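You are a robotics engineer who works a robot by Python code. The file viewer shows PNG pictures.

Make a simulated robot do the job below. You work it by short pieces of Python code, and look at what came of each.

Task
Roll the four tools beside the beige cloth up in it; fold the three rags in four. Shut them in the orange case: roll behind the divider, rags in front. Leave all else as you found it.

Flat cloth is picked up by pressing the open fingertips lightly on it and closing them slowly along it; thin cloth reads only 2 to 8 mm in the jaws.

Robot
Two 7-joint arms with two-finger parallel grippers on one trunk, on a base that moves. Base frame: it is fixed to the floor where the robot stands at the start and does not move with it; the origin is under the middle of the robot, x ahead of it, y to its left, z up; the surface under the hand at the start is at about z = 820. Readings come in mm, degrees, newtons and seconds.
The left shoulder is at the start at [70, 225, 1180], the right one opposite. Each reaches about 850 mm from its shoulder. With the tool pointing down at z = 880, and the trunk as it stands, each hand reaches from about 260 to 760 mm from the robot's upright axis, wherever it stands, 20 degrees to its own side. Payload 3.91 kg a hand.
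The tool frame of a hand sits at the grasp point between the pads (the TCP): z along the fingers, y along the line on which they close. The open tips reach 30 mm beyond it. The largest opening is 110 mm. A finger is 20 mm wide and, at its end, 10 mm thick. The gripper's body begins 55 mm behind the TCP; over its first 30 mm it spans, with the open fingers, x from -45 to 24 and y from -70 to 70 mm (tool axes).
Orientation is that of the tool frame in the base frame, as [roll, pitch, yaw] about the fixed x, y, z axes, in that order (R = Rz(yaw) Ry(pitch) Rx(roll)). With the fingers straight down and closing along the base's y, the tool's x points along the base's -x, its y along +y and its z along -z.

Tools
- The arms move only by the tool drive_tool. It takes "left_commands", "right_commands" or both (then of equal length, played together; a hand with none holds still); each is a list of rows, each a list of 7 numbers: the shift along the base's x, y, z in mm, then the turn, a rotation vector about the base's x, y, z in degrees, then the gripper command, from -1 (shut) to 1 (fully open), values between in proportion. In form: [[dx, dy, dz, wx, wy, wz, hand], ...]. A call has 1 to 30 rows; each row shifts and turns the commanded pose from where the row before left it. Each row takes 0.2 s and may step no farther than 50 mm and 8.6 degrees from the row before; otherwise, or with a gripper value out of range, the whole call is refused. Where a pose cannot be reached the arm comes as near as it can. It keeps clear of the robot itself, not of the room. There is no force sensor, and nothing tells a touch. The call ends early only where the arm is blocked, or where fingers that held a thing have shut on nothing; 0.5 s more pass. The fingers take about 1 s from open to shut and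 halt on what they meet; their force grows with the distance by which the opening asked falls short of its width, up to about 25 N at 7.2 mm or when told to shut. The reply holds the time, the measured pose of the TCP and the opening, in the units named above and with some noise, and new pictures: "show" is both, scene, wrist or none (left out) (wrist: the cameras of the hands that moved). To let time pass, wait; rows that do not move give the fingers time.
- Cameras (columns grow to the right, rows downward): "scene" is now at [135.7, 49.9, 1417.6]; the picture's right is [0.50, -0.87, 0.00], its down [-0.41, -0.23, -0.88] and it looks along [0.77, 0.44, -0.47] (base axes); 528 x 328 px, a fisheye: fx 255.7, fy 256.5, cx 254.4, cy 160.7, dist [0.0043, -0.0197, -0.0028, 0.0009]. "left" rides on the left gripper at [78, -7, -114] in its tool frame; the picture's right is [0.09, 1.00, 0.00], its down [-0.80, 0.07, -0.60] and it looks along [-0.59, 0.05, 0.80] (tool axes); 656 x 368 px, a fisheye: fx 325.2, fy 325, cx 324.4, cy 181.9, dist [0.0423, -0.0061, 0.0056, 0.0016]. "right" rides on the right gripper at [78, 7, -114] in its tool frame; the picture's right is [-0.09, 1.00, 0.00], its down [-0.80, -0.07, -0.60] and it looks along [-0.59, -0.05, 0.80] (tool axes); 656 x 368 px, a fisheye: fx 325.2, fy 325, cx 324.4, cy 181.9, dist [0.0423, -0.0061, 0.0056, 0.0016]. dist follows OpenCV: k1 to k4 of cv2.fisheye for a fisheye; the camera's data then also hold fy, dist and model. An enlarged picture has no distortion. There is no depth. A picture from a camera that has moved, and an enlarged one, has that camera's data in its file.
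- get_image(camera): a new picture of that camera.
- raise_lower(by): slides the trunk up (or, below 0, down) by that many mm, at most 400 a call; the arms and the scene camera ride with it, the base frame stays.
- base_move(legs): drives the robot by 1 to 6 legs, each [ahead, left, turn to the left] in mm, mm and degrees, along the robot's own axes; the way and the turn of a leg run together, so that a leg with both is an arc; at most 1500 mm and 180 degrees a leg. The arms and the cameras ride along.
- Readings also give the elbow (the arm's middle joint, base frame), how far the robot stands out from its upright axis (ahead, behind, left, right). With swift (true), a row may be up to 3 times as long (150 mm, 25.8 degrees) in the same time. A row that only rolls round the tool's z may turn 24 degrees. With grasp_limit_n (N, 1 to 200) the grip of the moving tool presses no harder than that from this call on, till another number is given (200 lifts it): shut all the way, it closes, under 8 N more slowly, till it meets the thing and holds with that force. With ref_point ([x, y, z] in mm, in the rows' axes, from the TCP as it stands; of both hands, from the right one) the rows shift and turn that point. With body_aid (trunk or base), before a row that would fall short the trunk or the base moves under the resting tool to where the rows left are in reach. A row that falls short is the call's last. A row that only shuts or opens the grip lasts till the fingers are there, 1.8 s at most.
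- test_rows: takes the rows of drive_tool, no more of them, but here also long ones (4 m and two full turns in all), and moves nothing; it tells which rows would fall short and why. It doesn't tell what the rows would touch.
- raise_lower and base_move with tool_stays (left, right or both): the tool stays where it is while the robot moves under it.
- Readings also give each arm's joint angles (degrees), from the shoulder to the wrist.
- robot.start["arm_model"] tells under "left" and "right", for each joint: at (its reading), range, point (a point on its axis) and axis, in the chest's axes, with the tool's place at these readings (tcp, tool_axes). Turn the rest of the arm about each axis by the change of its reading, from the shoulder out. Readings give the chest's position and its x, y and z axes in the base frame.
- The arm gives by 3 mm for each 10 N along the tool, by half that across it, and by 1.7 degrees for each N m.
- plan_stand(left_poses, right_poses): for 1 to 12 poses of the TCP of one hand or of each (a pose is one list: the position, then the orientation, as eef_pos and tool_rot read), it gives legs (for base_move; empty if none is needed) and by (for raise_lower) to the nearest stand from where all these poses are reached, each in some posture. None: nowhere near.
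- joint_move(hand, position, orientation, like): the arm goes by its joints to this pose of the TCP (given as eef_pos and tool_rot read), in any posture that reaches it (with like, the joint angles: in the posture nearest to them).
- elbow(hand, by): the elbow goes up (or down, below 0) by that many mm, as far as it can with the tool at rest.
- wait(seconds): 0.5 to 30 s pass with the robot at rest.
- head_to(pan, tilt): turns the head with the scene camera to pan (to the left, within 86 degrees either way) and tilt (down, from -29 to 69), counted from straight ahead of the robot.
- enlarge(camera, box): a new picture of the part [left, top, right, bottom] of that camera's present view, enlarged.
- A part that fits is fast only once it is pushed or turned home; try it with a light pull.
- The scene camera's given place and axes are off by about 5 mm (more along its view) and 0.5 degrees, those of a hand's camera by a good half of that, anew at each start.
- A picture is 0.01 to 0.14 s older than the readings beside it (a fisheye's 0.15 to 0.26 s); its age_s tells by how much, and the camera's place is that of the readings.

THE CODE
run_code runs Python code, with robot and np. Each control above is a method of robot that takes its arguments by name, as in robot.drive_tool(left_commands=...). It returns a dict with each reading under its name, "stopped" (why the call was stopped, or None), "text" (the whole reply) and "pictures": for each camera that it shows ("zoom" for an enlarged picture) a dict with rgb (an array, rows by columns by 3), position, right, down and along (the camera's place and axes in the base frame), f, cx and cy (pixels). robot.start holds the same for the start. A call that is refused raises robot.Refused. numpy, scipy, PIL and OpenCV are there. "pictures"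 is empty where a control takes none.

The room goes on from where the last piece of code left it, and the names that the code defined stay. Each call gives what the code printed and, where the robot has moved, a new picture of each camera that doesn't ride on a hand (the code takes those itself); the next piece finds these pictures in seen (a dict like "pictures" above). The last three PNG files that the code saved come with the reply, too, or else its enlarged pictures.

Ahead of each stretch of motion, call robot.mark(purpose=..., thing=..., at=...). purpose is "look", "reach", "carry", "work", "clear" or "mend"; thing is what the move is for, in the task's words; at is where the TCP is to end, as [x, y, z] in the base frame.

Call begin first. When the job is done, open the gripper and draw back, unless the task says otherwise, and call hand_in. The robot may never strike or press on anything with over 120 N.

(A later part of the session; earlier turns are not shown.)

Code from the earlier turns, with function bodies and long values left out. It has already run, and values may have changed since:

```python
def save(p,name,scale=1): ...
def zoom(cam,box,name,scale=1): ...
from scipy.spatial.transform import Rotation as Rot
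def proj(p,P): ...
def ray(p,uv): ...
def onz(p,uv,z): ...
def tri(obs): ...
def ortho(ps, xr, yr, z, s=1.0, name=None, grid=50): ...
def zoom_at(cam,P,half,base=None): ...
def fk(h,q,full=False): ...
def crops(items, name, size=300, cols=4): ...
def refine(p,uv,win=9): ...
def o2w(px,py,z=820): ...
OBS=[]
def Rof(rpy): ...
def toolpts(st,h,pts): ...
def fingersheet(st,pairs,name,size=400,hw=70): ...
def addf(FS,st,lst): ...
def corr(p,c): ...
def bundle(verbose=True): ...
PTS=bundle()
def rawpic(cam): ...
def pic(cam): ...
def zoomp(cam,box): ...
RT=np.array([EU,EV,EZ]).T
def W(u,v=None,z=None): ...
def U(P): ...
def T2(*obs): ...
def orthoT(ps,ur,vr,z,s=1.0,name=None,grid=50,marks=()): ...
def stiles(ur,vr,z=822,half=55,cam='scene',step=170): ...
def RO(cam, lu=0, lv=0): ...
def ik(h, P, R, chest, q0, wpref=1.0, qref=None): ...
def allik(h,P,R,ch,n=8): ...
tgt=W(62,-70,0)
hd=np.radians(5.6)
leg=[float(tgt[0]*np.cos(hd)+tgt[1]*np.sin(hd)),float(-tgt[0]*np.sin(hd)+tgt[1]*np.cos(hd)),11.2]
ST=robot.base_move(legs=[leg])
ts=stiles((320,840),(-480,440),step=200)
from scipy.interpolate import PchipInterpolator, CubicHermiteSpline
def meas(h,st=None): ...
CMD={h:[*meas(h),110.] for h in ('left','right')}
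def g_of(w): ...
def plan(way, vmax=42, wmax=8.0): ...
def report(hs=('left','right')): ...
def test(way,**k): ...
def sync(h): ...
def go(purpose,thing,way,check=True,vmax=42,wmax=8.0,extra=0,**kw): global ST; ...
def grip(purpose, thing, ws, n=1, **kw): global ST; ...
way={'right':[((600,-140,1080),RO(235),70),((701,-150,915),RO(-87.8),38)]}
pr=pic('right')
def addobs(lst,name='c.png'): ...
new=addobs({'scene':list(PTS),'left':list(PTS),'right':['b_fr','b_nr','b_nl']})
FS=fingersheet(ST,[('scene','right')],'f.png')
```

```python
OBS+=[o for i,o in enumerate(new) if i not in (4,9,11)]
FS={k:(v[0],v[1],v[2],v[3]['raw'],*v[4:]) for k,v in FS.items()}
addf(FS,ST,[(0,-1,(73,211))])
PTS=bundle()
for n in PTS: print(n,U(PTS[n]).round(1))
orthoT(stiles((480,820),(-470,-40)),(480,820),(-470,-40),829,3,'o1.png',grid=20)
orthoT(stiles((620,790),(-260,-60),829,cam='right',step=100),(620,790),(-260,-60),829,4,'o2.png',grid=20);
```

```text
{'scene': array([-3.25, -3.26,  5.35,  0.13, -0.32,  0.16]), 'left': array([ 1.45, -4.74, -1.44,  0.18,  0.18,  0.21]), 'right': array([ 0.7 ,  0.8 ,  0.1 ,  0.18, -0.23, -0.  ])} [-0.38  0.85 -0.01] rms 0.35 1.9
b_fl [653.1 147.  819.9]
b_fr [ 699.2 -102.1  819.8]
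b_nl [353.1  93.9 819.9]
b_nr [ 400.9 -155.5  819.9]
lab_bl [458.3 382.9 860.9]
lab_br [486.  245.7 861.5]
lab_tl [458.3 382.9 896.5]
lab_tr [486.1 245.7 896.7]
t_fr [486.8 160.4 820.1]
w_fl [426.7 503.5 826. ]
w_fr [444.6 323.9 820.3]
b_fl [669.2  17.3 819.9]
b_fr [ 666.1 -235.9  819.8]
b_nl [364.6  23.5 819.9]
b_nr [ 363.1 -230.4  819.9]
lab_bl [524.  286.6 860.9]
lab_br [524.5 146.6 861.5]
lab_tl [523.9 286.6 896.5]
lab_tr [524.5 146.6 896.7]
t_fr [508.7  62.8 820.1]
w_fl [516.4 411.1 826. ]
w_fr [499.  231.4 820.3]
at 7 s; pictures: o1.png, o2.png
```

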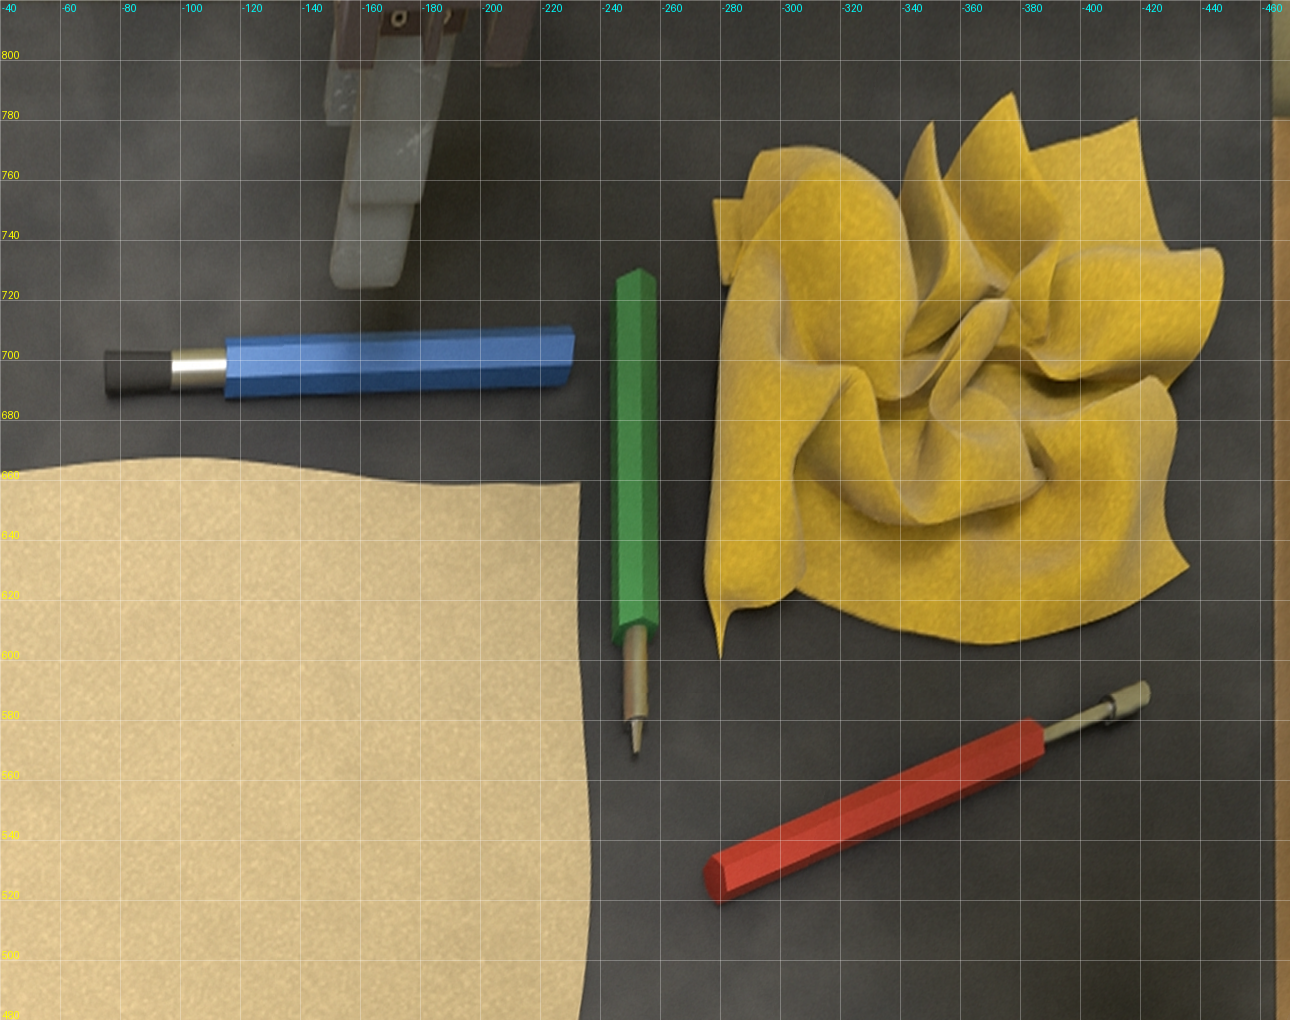

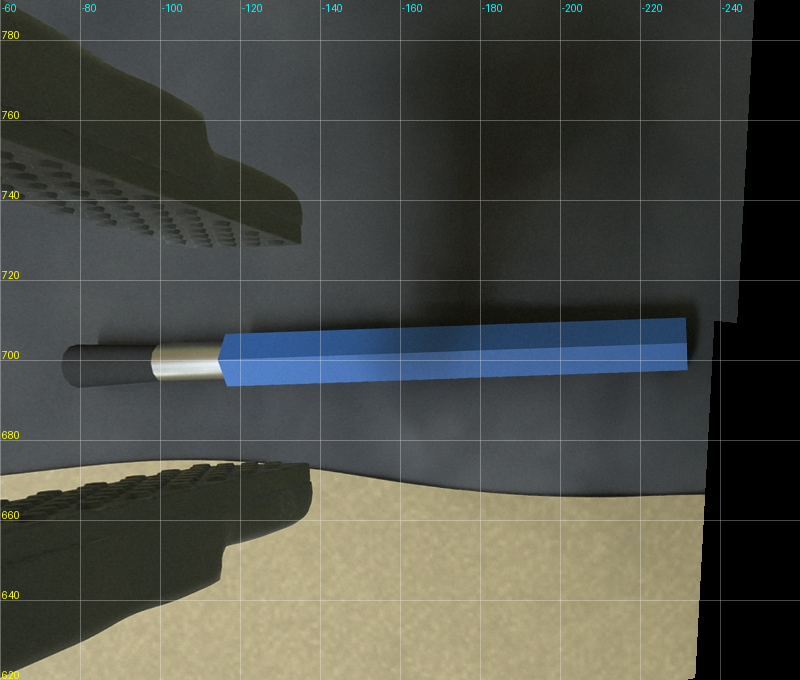

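```python
go('reach','blue tool',{'right':[((703,-152,853),RO(-87.9),32,30)]})
grip('reach','blue tool',{'right':0})
save(pic('right'),'r.png',1.5)
```

```text
3 rows: every row is in reach
right: at [ 701.7 -152.4  852.8] err [-1.3 -0.4 -0.2] roterr [-0.2  0.1  0.1] width 31.9 q [96, -3, -131, 40, -65, 35, 47] elbow [ 432. -264. 1195.]
t 7.6 chest z 1179.7 stopped: None
right: at [ 701.9 -153.4  853.2] err [-1.1 -1.4  0.2] roterr [0.3 0.2 0.1] width 13.7 q [96, -3, -131, 40, -65, 34, 47] elbow [ 432. -267. 1196.]
t 8.8 chest z 1179.7 stopped: None
at 9 s; pictures: scene, r.png
```

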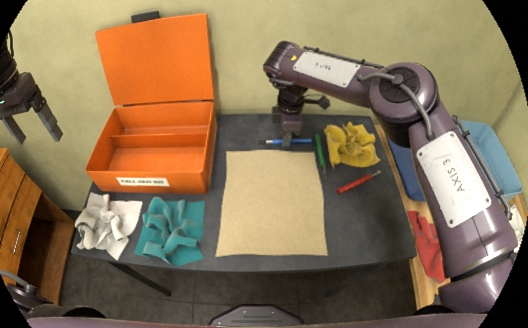

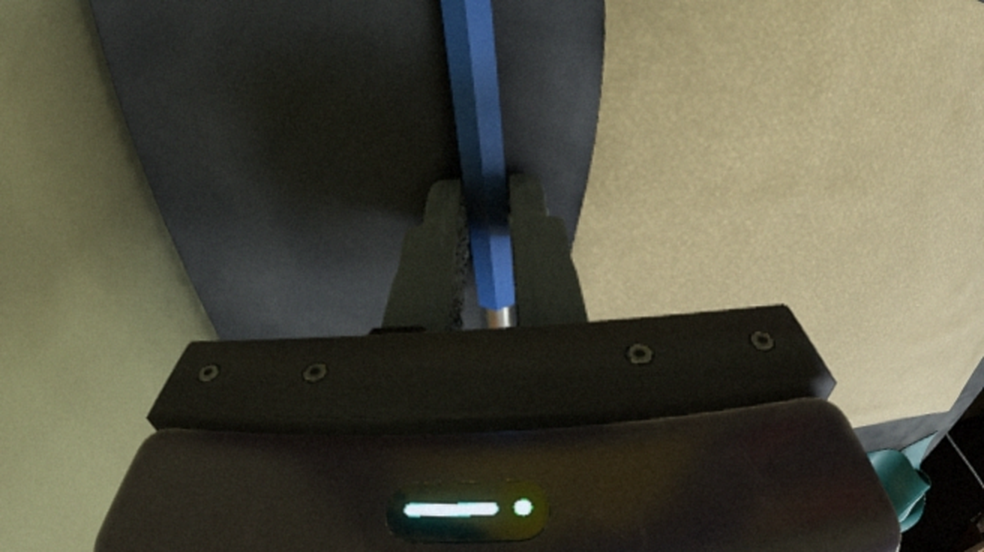

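```python
CMD['right'][2]=0
go('carry','blue tool',{'right':[((690,-148,885),None,0,25),((600,-110,885),RO(-90),0,35),((585,-105,855),None,0,15)]})
grip('clear','blue tool',{'right':24})
save(pic('right'),'r.png',1.5)
save(zoom_at('scene',W(585,-105,830),44),'z1.png',1.5)
```

```text
7 rows: every row is in reach
right: at [ 582.7 -106.2  854.9] err [-2.3 -1.2 -0.1] roterr [ 0.   0.  -0.1] width 13.7 q [100, 10, -117, 80, -67, 14, 70] elbow [ 429. -333. 1223.]
t 10.9 chest z 1179.9 stopped: None
right: at [ 583.6 -106.2  855.6] err [-1.4 -1.2  0.6] roterr [-0.1  0.1 -0.1] width 23.6 q [100, 10, -117, 80, -67, 14, 70] elbow [ 429. -332. 1224.]
t 11.7 chest z 1179.9 stopped: None
at 12 s; pictures: scene, r.png, z1.png
```

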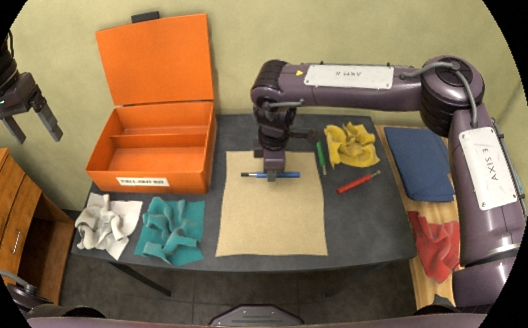

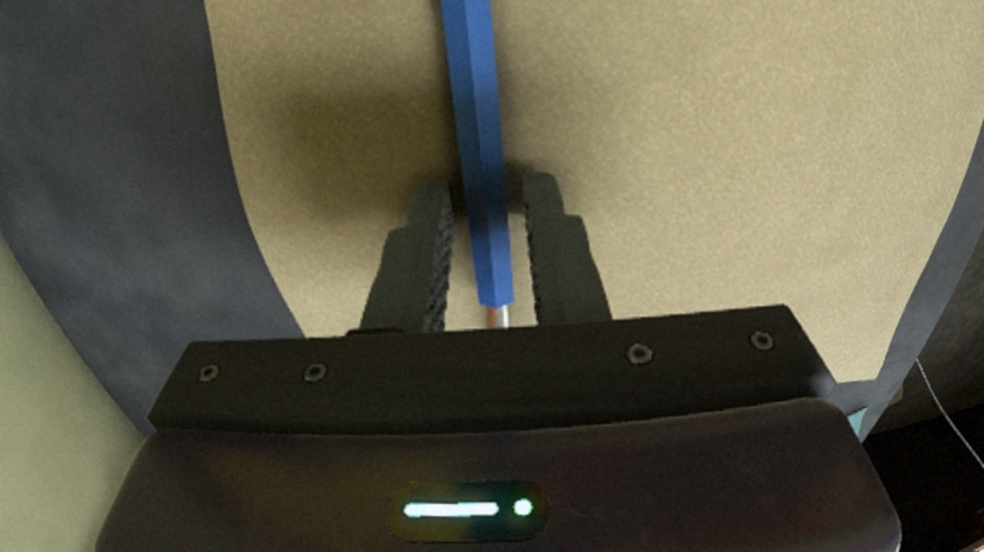

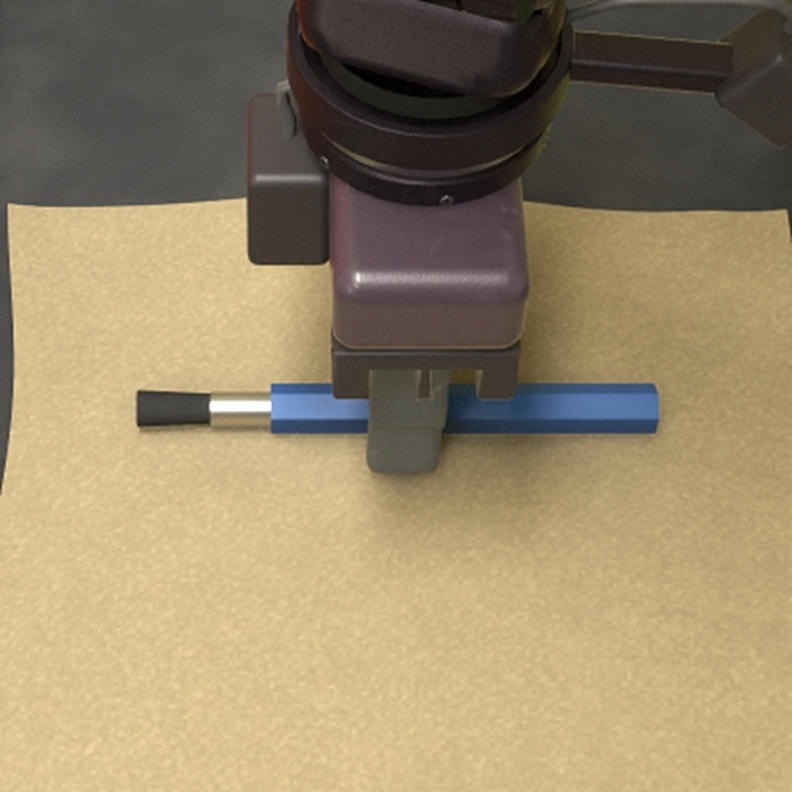

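```python
CMD['right'][0]=CMD['right'][0]+[-1.4,-1.2,0.1]
go('reach','red tool',{'right':[((583,-120,893),None,26,25),((561,-335,895),RO(-67),36),((559.5,-349,852.5),None,36,22)]})
orthoT(stiles((500,620),(-440,-260),826.5,cam='right',step=90),(500,620),(-440,-260),826.5,4,'o2.png',grid=20);
save(pic('right'),'r.png',1.5)
```

```text
10 rows: every row is in reach
right: at [ 558.9 -349.9  853.1] err [-0.6 -0.9  0.6] roterr [-0.1  0.1 -0.1] width 35.7 q [107, 47, -126, 96, -65, 9, 24] elbow [ 342. -505. 1233.]
t 14.3 chest z 1179.9 stopped: None
at 14 s; pictures: scene, o2.png, r.png
```

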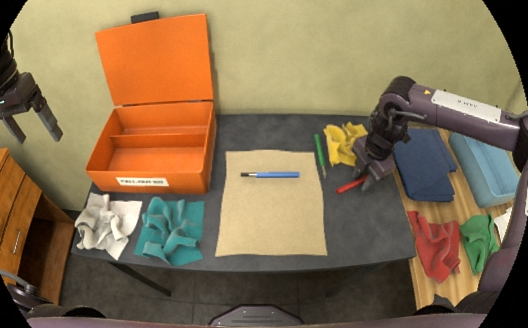

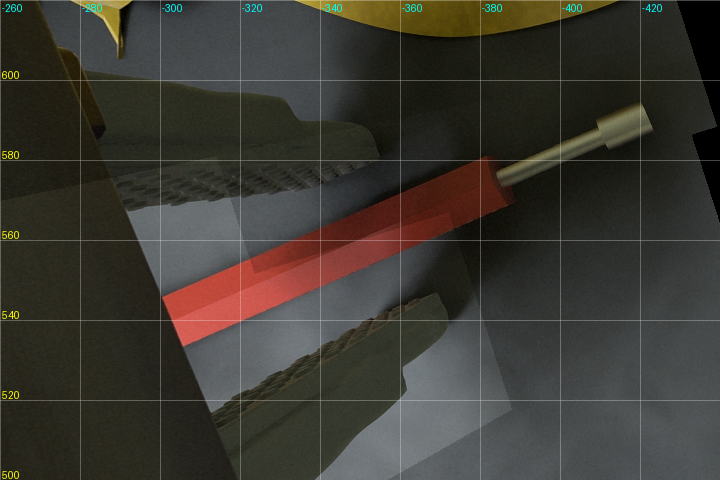

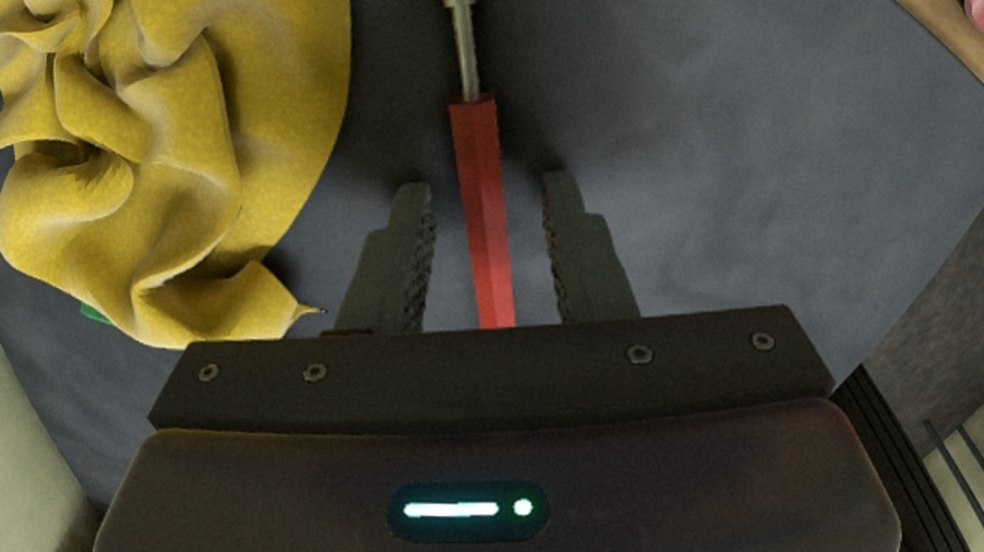

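```python
grip('reach','red tool',{'right':0})
assert 9<ST['right_width']<20
go('carry','red tool',{'right':[((559,-338,885),None,0,25),((556,-120,888),RO(-90),0),((556.5,-105,855),None,0,15)]})
grip('clear','red tool',{'right':20})
save(pic('right'),'r.png',1.5)
```

```text
right: at [ 558.8 -349.6  853.5] err [-0.7 -0.6  1. ] roterr [-0.1  0.1 -0. ] width 13.7 q [107, 47, -126, 96, -65, 9, 24] elbow [ 342. -505. 1233.]
t 15.0 chest z 1179.8 stopped: None
10 rows: every row is in reach
right: at [ 556.4 -104.8  855.4] err [-0.1  0.2  0.4] roterr [ 0.2 -0.  -0.1] width 13.7 q [98, 14, -112, 86, -70, 9, 73] elbow [ 427. -350. 1213.]
t 17.5 chest z 1180.3 stopped: None
right: at [ 556.2 -105.   855.8] err [-0.3 -0.   0.8] roterr [ 0.2  0.1 -0.1] width 19.8 q [98, 14, -112, 86, -70, 9, 72] elbow [ 427. -350. 1214.]
t 18.2 chest z 1180.3 stopped: None
at 18 s; pictures: scene, r.png
```

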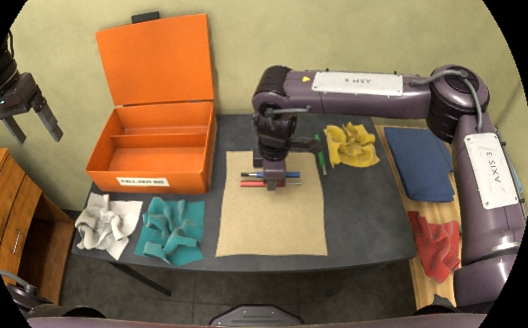

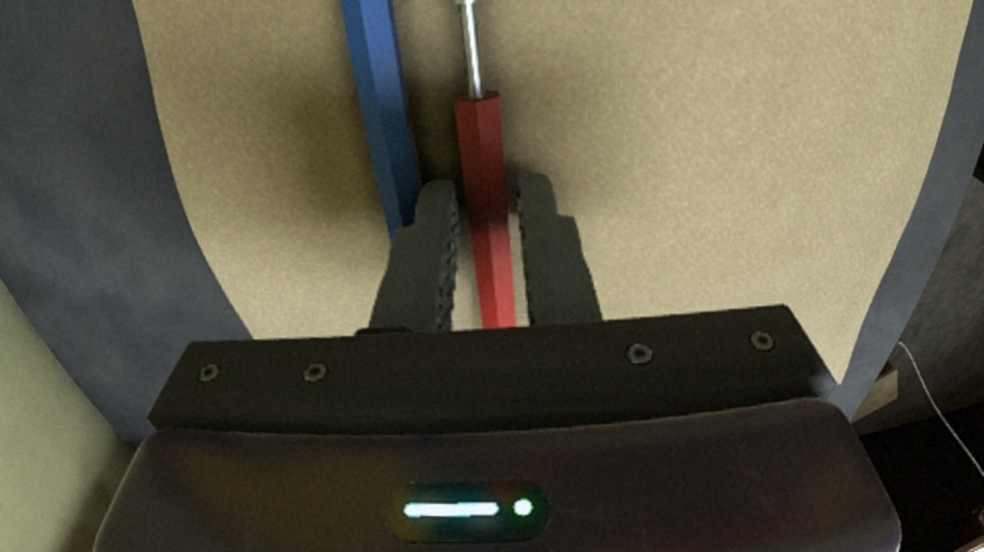

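```python
go('reach','green tool',{'right':[((558,-108,890),None,20,22),((640,-240,905),RO(-8),26),((652,-252,885),RO(0),26,25)]})
orthoT(stiles((590,750),(-320,-200),826.5,cam='right',step=90),(590,750),(-320,-200),826.5,5,'o2.png',grid=20);
orthoT(stiles((500,680),(-240,30),828,step=140),(500,680),(-240,30),828,4,'o1.png',grid=20);
```

```text
13 rows: every row is in reach
right: at [ 651.1 -252.3  886. ] err [-0.9 -0.3  1. ] roterr [-0.2  0.3  0.2] width 25.5 q [107, 21, -128, 72, -64, 24, -39] elbow [ 409. -390. 1252.]
t 21.4 chest z 1179.7 stopped: None
at 21 s; pictures: scene, o2.png, o1.png
```

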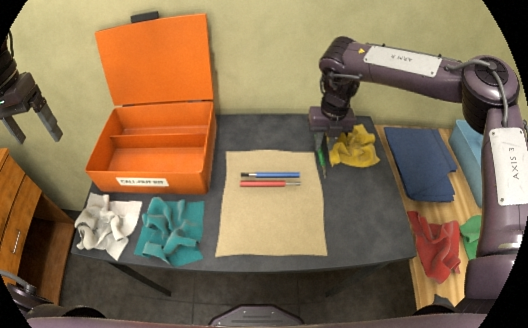

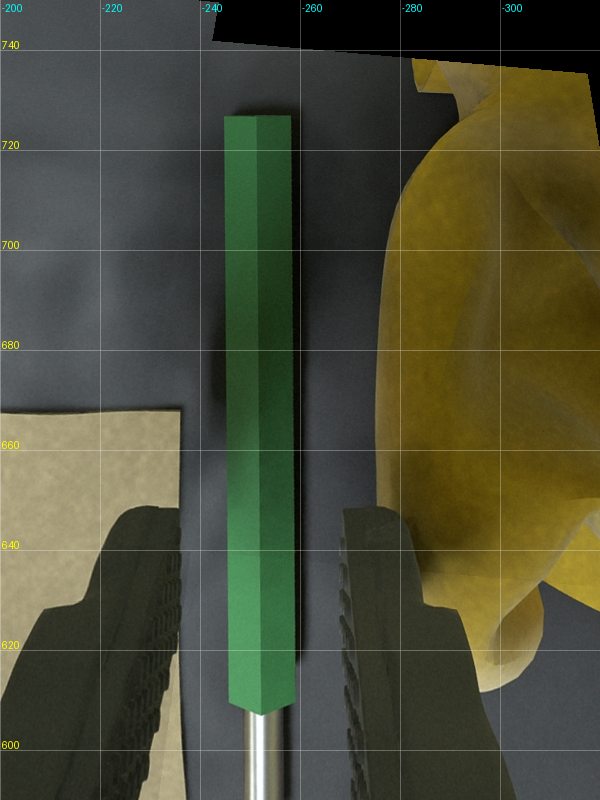

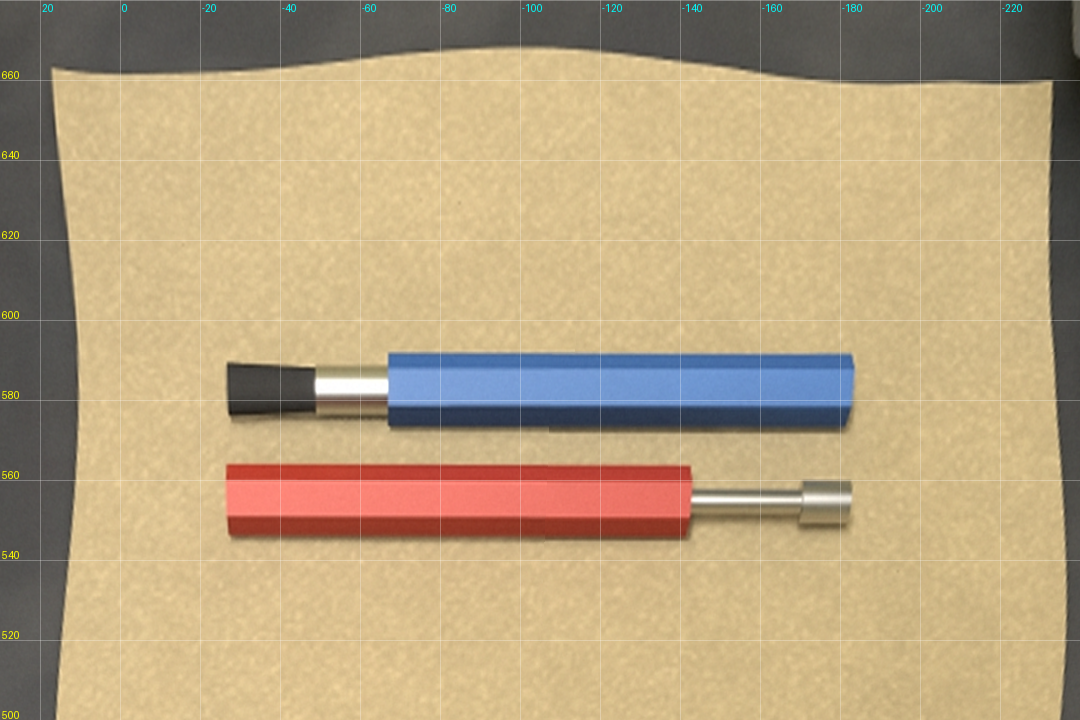

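```python
go('reach','green tool',{'right':[((649.5,-251.5,852.3),None,25,20)]})
grip('reach','green tool',{'right':0})
assert 9<ST['right_width']<20
go('carry','green tool',{'right':[((647,-247,895),None,0,25),((575,-115,900),RO(-90),0),((570.3,-105,868),None,0,14)]})
save(pic('right'),'r0.png',1.5)
grip('clear','green tool',{'right':22})
save(pic('right'),'r.png',1.5)
```

```text
2 rows: every row is in reach
right: at [ 649.2 -251.2  853.3] err [-0.3  0.3  1. ] roterr [-0.2  0.3  0.1] width 25.8 q [102, 22, -125, 70, -64, 20, -40] elbow [ 415. -391. 1226.]
t 22.3 chest z 1179.6 stopped: None
right: at [ 649.4 -251.3  852.8] err [-0.1  0.2  0.5] roterr [-0.3  0.4  0.1] width 13.7 q [102, 22, -125, 70, -64, 20, -40] elbow [ 415. -391. 1226.]
t 23.1 chest z 1179.6 stopped: None
16 rows: every row is in reach
right: at [ 569.7 -104.6  868.2] err [-0.6  0.4  0.2] roterr [-0.   0.2  0.2] width 13.7 q [102, 12, -115, 84, -68, 14, 72] elbow [ 426. -339. 1231.]
t 26.7 chest z 1178.9 stopped: None
right: at [ 569.5 -104.7  868.8] err [-0.8  0.3  0.8] roterr [-0.   0.2  0.2] width 21.7 q [102, 12, -115, 84, -68, 14, 72] elbow [ 426. -339. 1231.]
t 27.5 chest z 1178.9 stopped: None
at 28 s; pictures: scene, r0.png, r.png
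```

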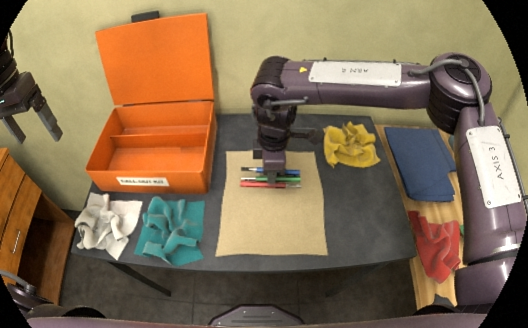

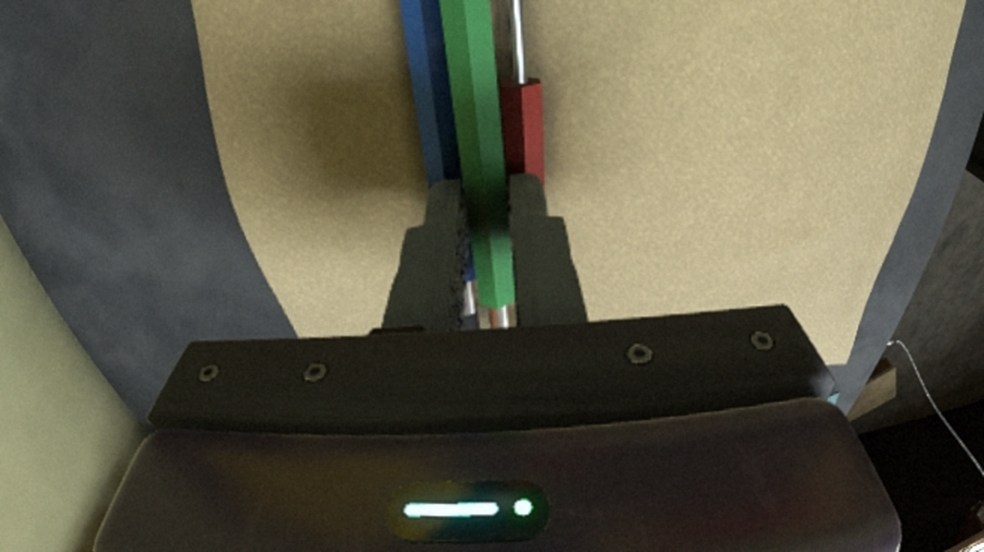

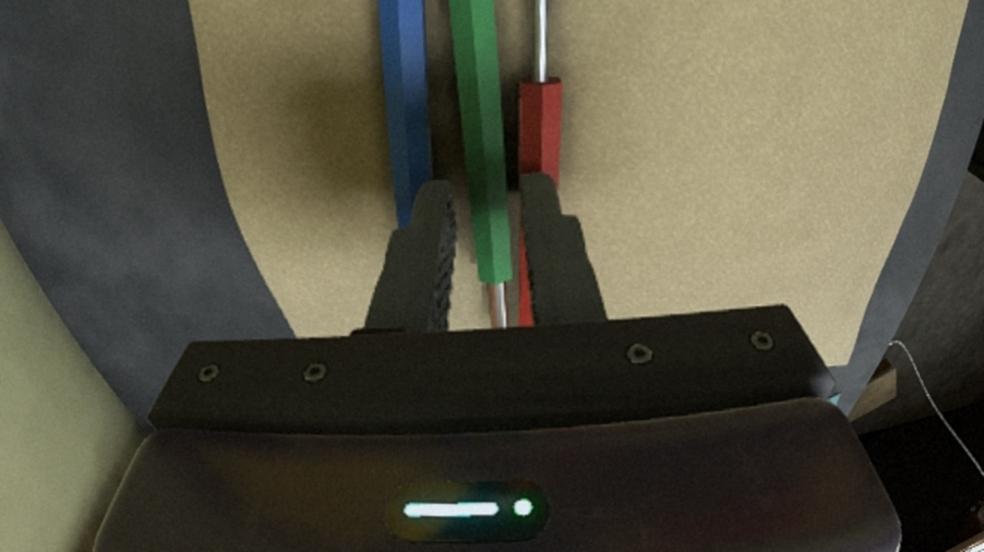

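```python
CMD['right'][0]=CMD['right'][0]+[-0.4,0.1,0.6]
go('reach','yellow rag',{'right':[((572,-112,900),None,24,25),((628,-345,905),RO(-90),40),((638,-366,868),None,40,22),((638,-366,848.5),None,40,8)]})
save(pic('right'),'r.png',1.5)
orthoT(stiles((500,680),(-240,30),828,step=140),(500,680),(-240,30),828,4,'o1.png',grid=20);
```

```text
13 rows: every row is in reach
right: at [ 638.  -366.9  851.5] err [-0.  -0.9  3. ] roterr [0.1 0.  0.1] width 39.5 q [102, 37, -125, 72, -66, 17, 37] elbow [ 381. -462. 1221.]
t 30.4 chest z 1179.8 stopped: None
at 31 s; pictures: scene, r.png, o1.png
```

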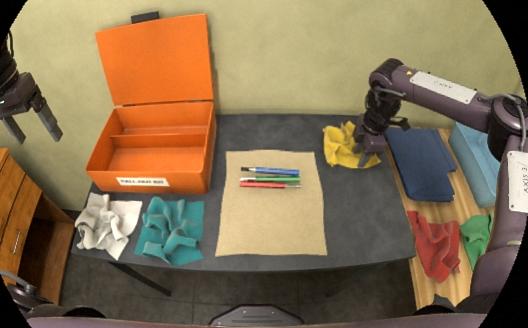

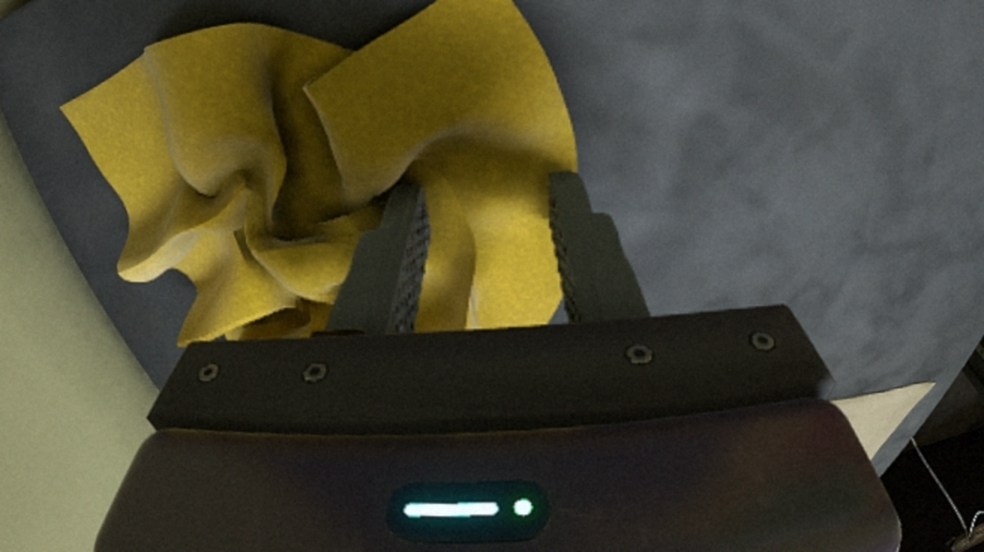

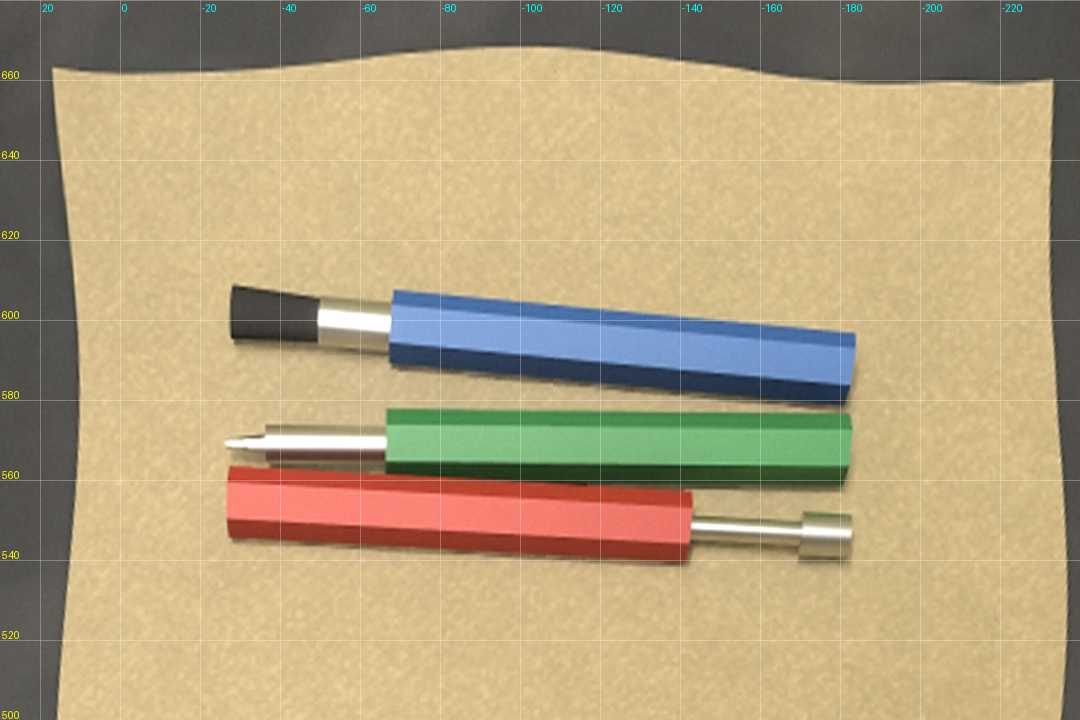

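```python
grip('reach','yellow rag',{'right':0},n=4)
save(pic('right'),'r.png',1.5)
save(zoom_at('scene',W(660,-366,830),44),'z1.png',1.5)
```

```text
right: at [ 638.7 -366.3  851.6] err [ 0.7 -0.3  3.1] roterr [ 0.  -0.3  0.1] width 8.0 q [102, 37, -125, 73, -65, 17, 37] elbow [ 380. -463. 1221.]
t 37.1 chest z 1179.6 stopped: None
at 37 s; pictures: scene, r.png, z1.png
```

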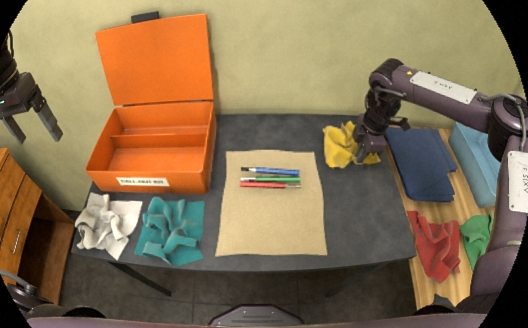

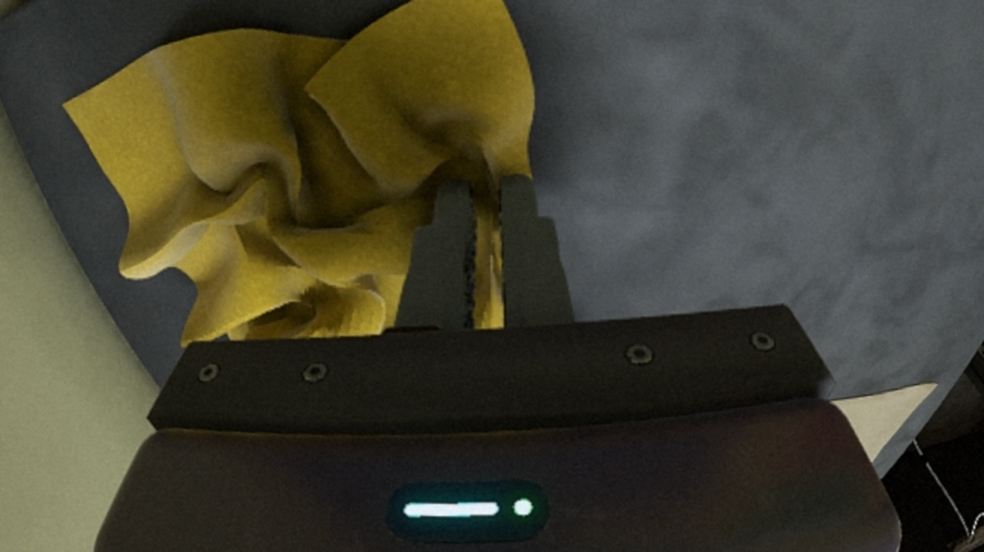

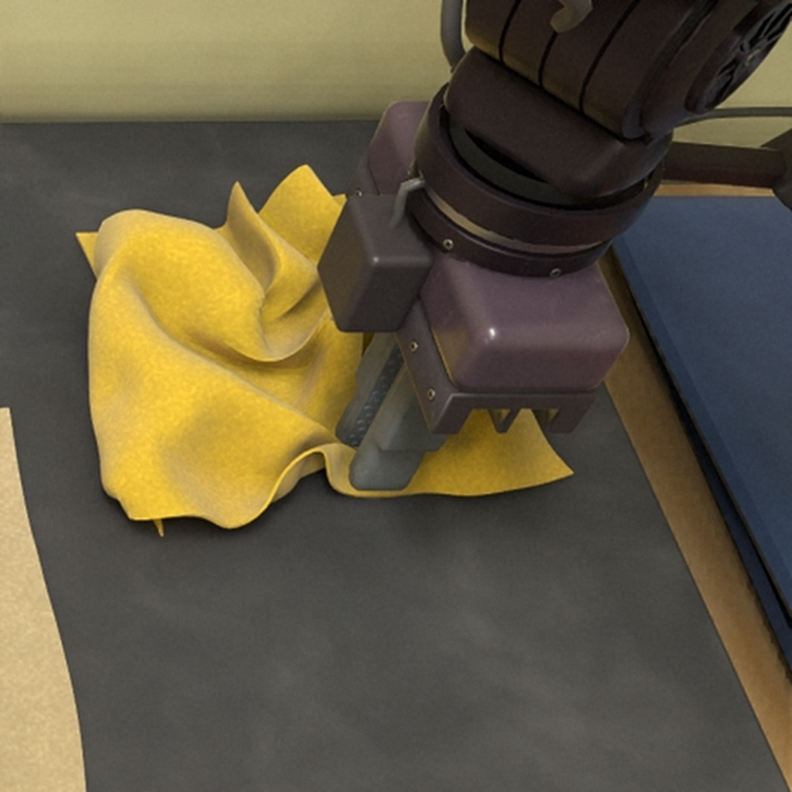

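```python
go('carry','yellow rag',{'right':[((615,-366,905),None,0,20),((470,-366,915),None,0,30),((400,-366,870),None,0,22)]})
save(pic('right'),'r.png',1.5)
orthoT(stiles((330,830),(-480,-160),825,step=160),(330,830),(-480,-160),825,2.2,'o1.png',grid=20);
```

```text
12 rows: every row is in reach
right: at [ 610.  -366.8  905.7] err [210.   -0.8  35.7] roterr [-0.1 -0.1  0.1] width 0.0 q [110, 43, -123, 84, -72, 16, 39] elbow [ 354. -488. 1247.]
t 38.3 chest z 1179.6 stopped: stopped in row 4 (right hand): the held thing left the tool; the commanded pose is now the measured one
time: 38.3
left_eef_pos: [375.6, 416.0, 1157.4]
left_tool_rot: [-179.9, 0.0, -168.6]
left_width: 109.8
left_joint angles: [2.3, 140.8, 5.9, 106.3, -79.2, 50.6, 113.3]
left_elbow: [74.0, 363.0, 1414.0]
right_eef_pos: [669.6, -241.3, 905.7]
right_tool_rot: [-179.9, -0.1, -78.7]
right_width: 0.0
right_joint angles: [109.5, 43.1, -122.7, 83.7, -72.3, 15.9, 39.0]
right_elbow: [442.0, -410.0, 1246.9]
right joints allow a turn about the tool's z of: [130.0, -220.0]
trunk travel left (down, up): [-675.0, 265.0]
robot x, y, heading: [74.3, -59.0, 11.2]
stands out: [600.0, 260.0, 490.0, 500.0]
chest position: [79.6, -56.4, 1179.6]
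chest axes: [[0.9807, 0.1953, -0.0036], [-0.1953, 0.9807, -0.0001], [0.0035, 0.0008, 1.0]]
head pan, tilt: [-0.1, 52.0]
stopped in row 4 (right hand): the held thing left the tool; the commanded pose is now the measured one
Traceback (most recent call last):
  File "code26", line 2, in <module>
    go('carry','yellow rag',{'right':[((615,-366,905),None,0,20),((470,-366,915),None,0,30),((400,-366,870),None,0,22)]})
    ~~^^^^^^^^^^^^^^^^^^^^^^^^^^^^^^^^^^^^^^^^^^^^^^^^^^^^^^^^^^^^^^^^^^^^^^^^^^^^^^^^^^^^^^^^^^^^^^^^^^^^^^^^^^^^^^^^^^^
  File "code15", line 77, in go
    raise RuntimeError('stopped')
RuntimeError: stopped
at 38 s; pictures: scene
```

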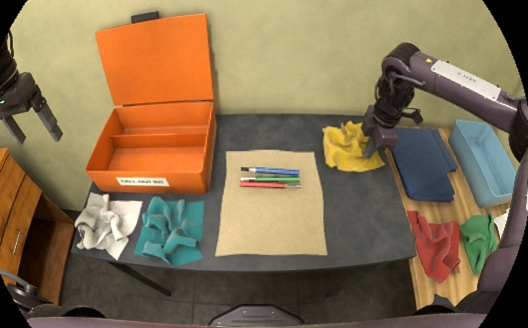

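```python
save(pic('right'),'r.png',1.5)
save(zoom_at('scene',W(680,-366,830),44),'z1.png',1.5)
orthoT(stiles((570,800),(-470,-250),825,cam='right',step=110),(570,800),(-470,-250),825,4,'o1.png',grid=20);
```

```text
at 38 s; pictures: r.png, z1.png, o1.png
```

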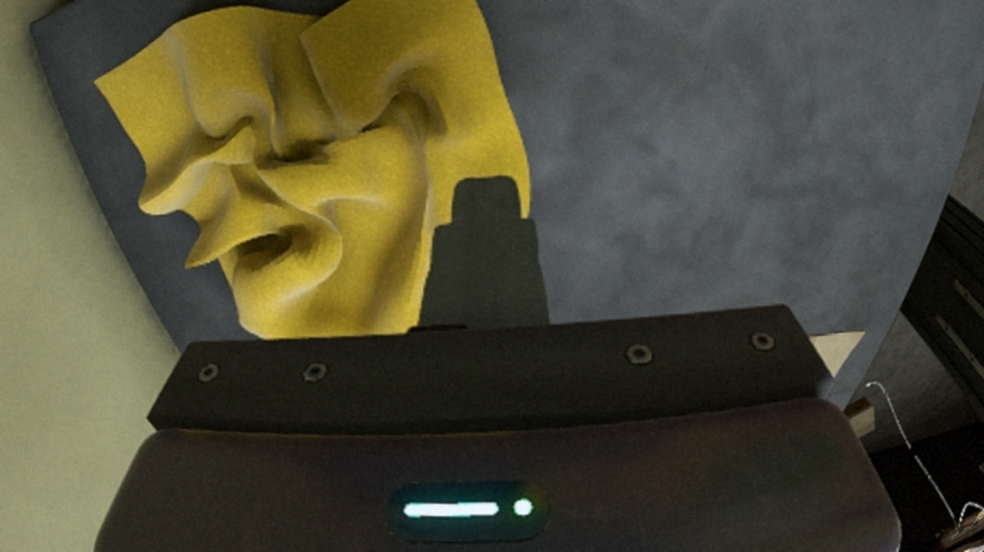

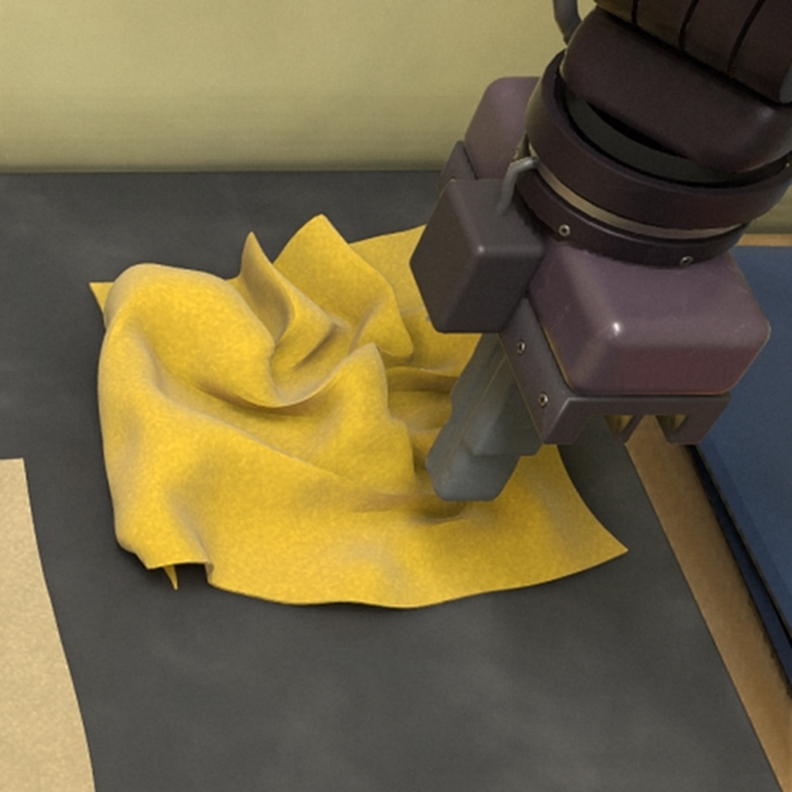

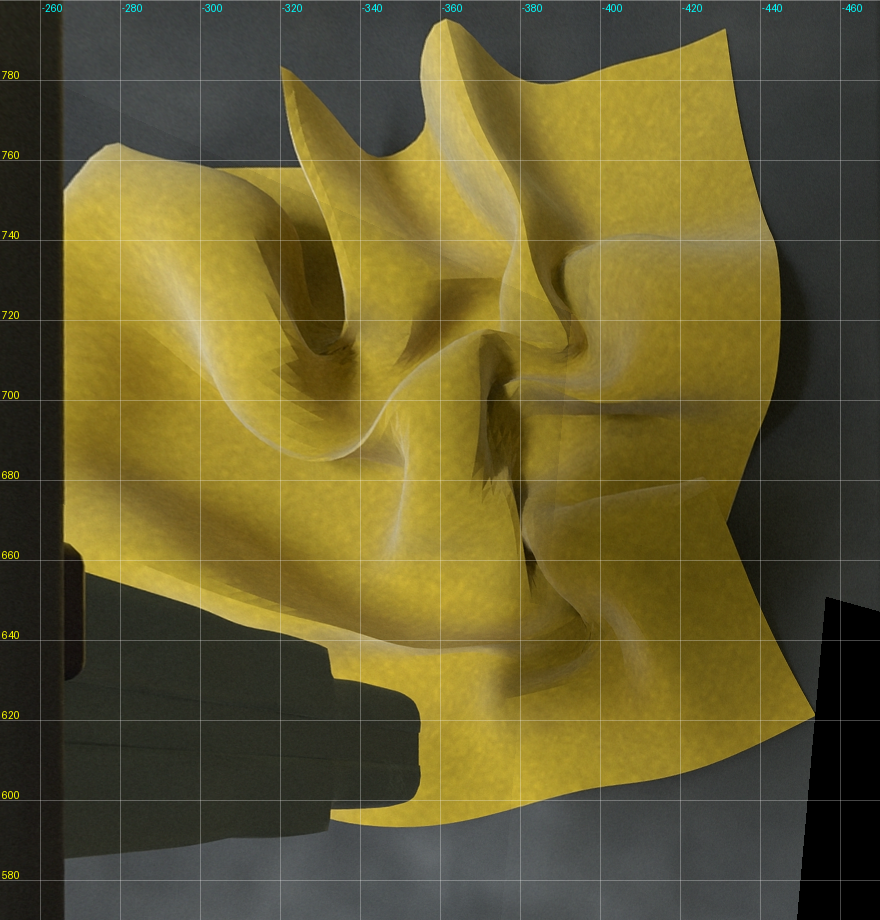

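```python
def pinch(purpose,thing,hs,n=8,dz=0.0,tail=3,**kw):
    global ST
    robot.mark(purpose=purpose,thing=thing,at=[round(float(x),1) for x in W(CMD[hs[0]][0])])
    rows={}
    for h in hs:
        w0=CMD[h][2]; e=(dz/n if dz else 0)
        rows[h+'_commands']=[[0,0,e if e else (0.06 if i%2 else -0.06),0,0,0,g_of(w0*(1-(i+1)/n))] for i in range(n)]+[[0,0,0,0,0,0,-1]]*(1 if tail else 0)
    ST=robot.drive_tool(**rows,**kw)
    for h in hs: CMD[h][2]=0; CMD[h][0]=CMD[h][0]+[0,0,dz]
    report(hs)
CMD['right'][2]=0
go('mend','yellow rag',{'right':[((610,-362,880),RO(-10),52),((610,-362,862),RO(0),52,15),((610,-362,849),None,52,7)]})
save(pic('right'),'r.png',1.5)
save(zoom_at('scene',W(620,-366,830),30),'z1.png',1.5)
```

```text
14 rows: every row is in reach
right: at [ 611.  -361.3  851.4] err [1.  0.7 2.4] roterr [-0.1 -0.1  0.3] width 52.1 q [104, 41, -126, 82, -65, 14, -50] elbow [ 367. -479. 1227.]
t 42.4 chest z 1180.2 stopped: None
at 43 s; pictures: scene, r.png, z1.png
```

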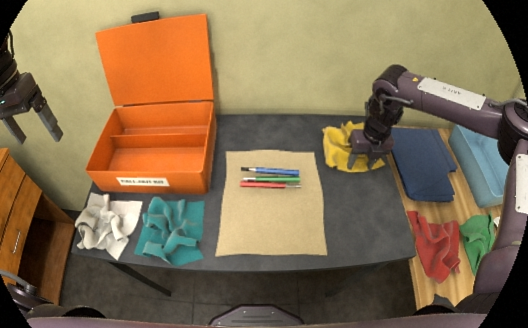

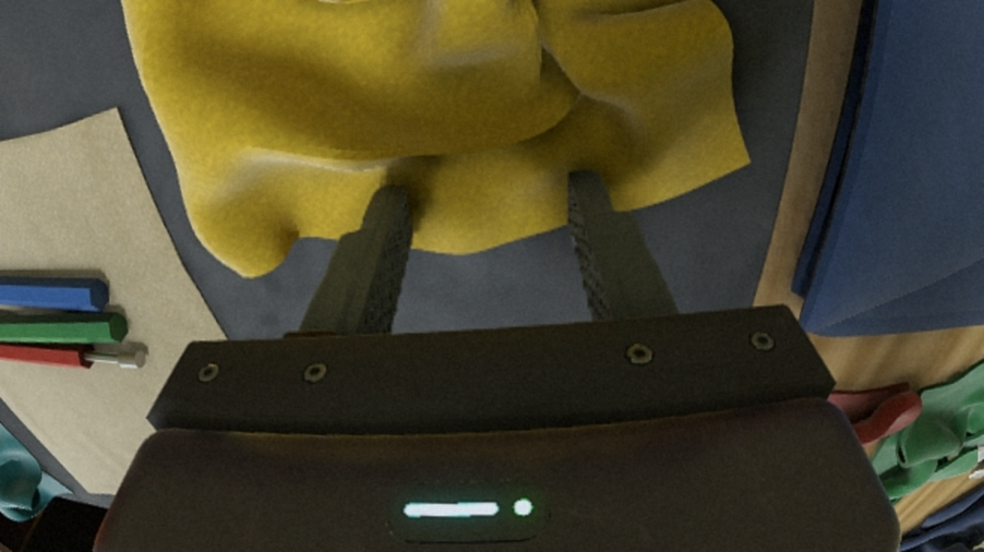

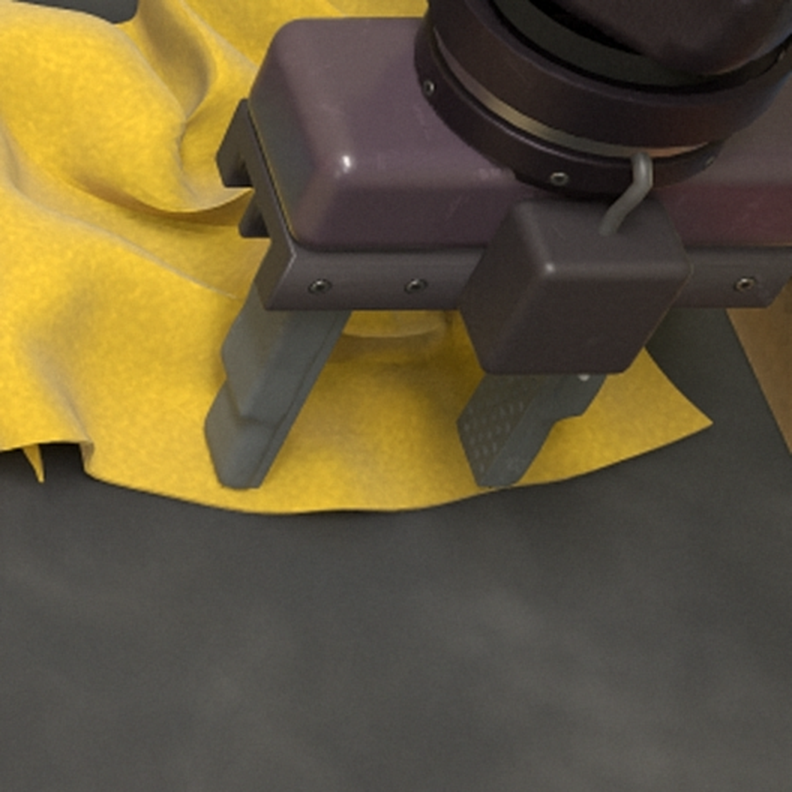

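```python
pinch('mend','yellow rag',['right'],n=10,dz=0.8)
save(pic('right'),'r.png',1.5)
save(zoom_at('scene',W(620,-366,830),30),'z1.png',1.5)
```

```text
right: at [ 610.3 -361.2  851.4] err [0.3 0.8 1.6] roterr [-0.1 -0.1  0.1] width 3.0 q [104, 41, -126, 82, -65, 14, -49] elbow [ 367. -479. 1227.]
t 47.1 chest z 1180.1 stopped: None
at 47 s; pictures: scene, r.png, z1.png
```

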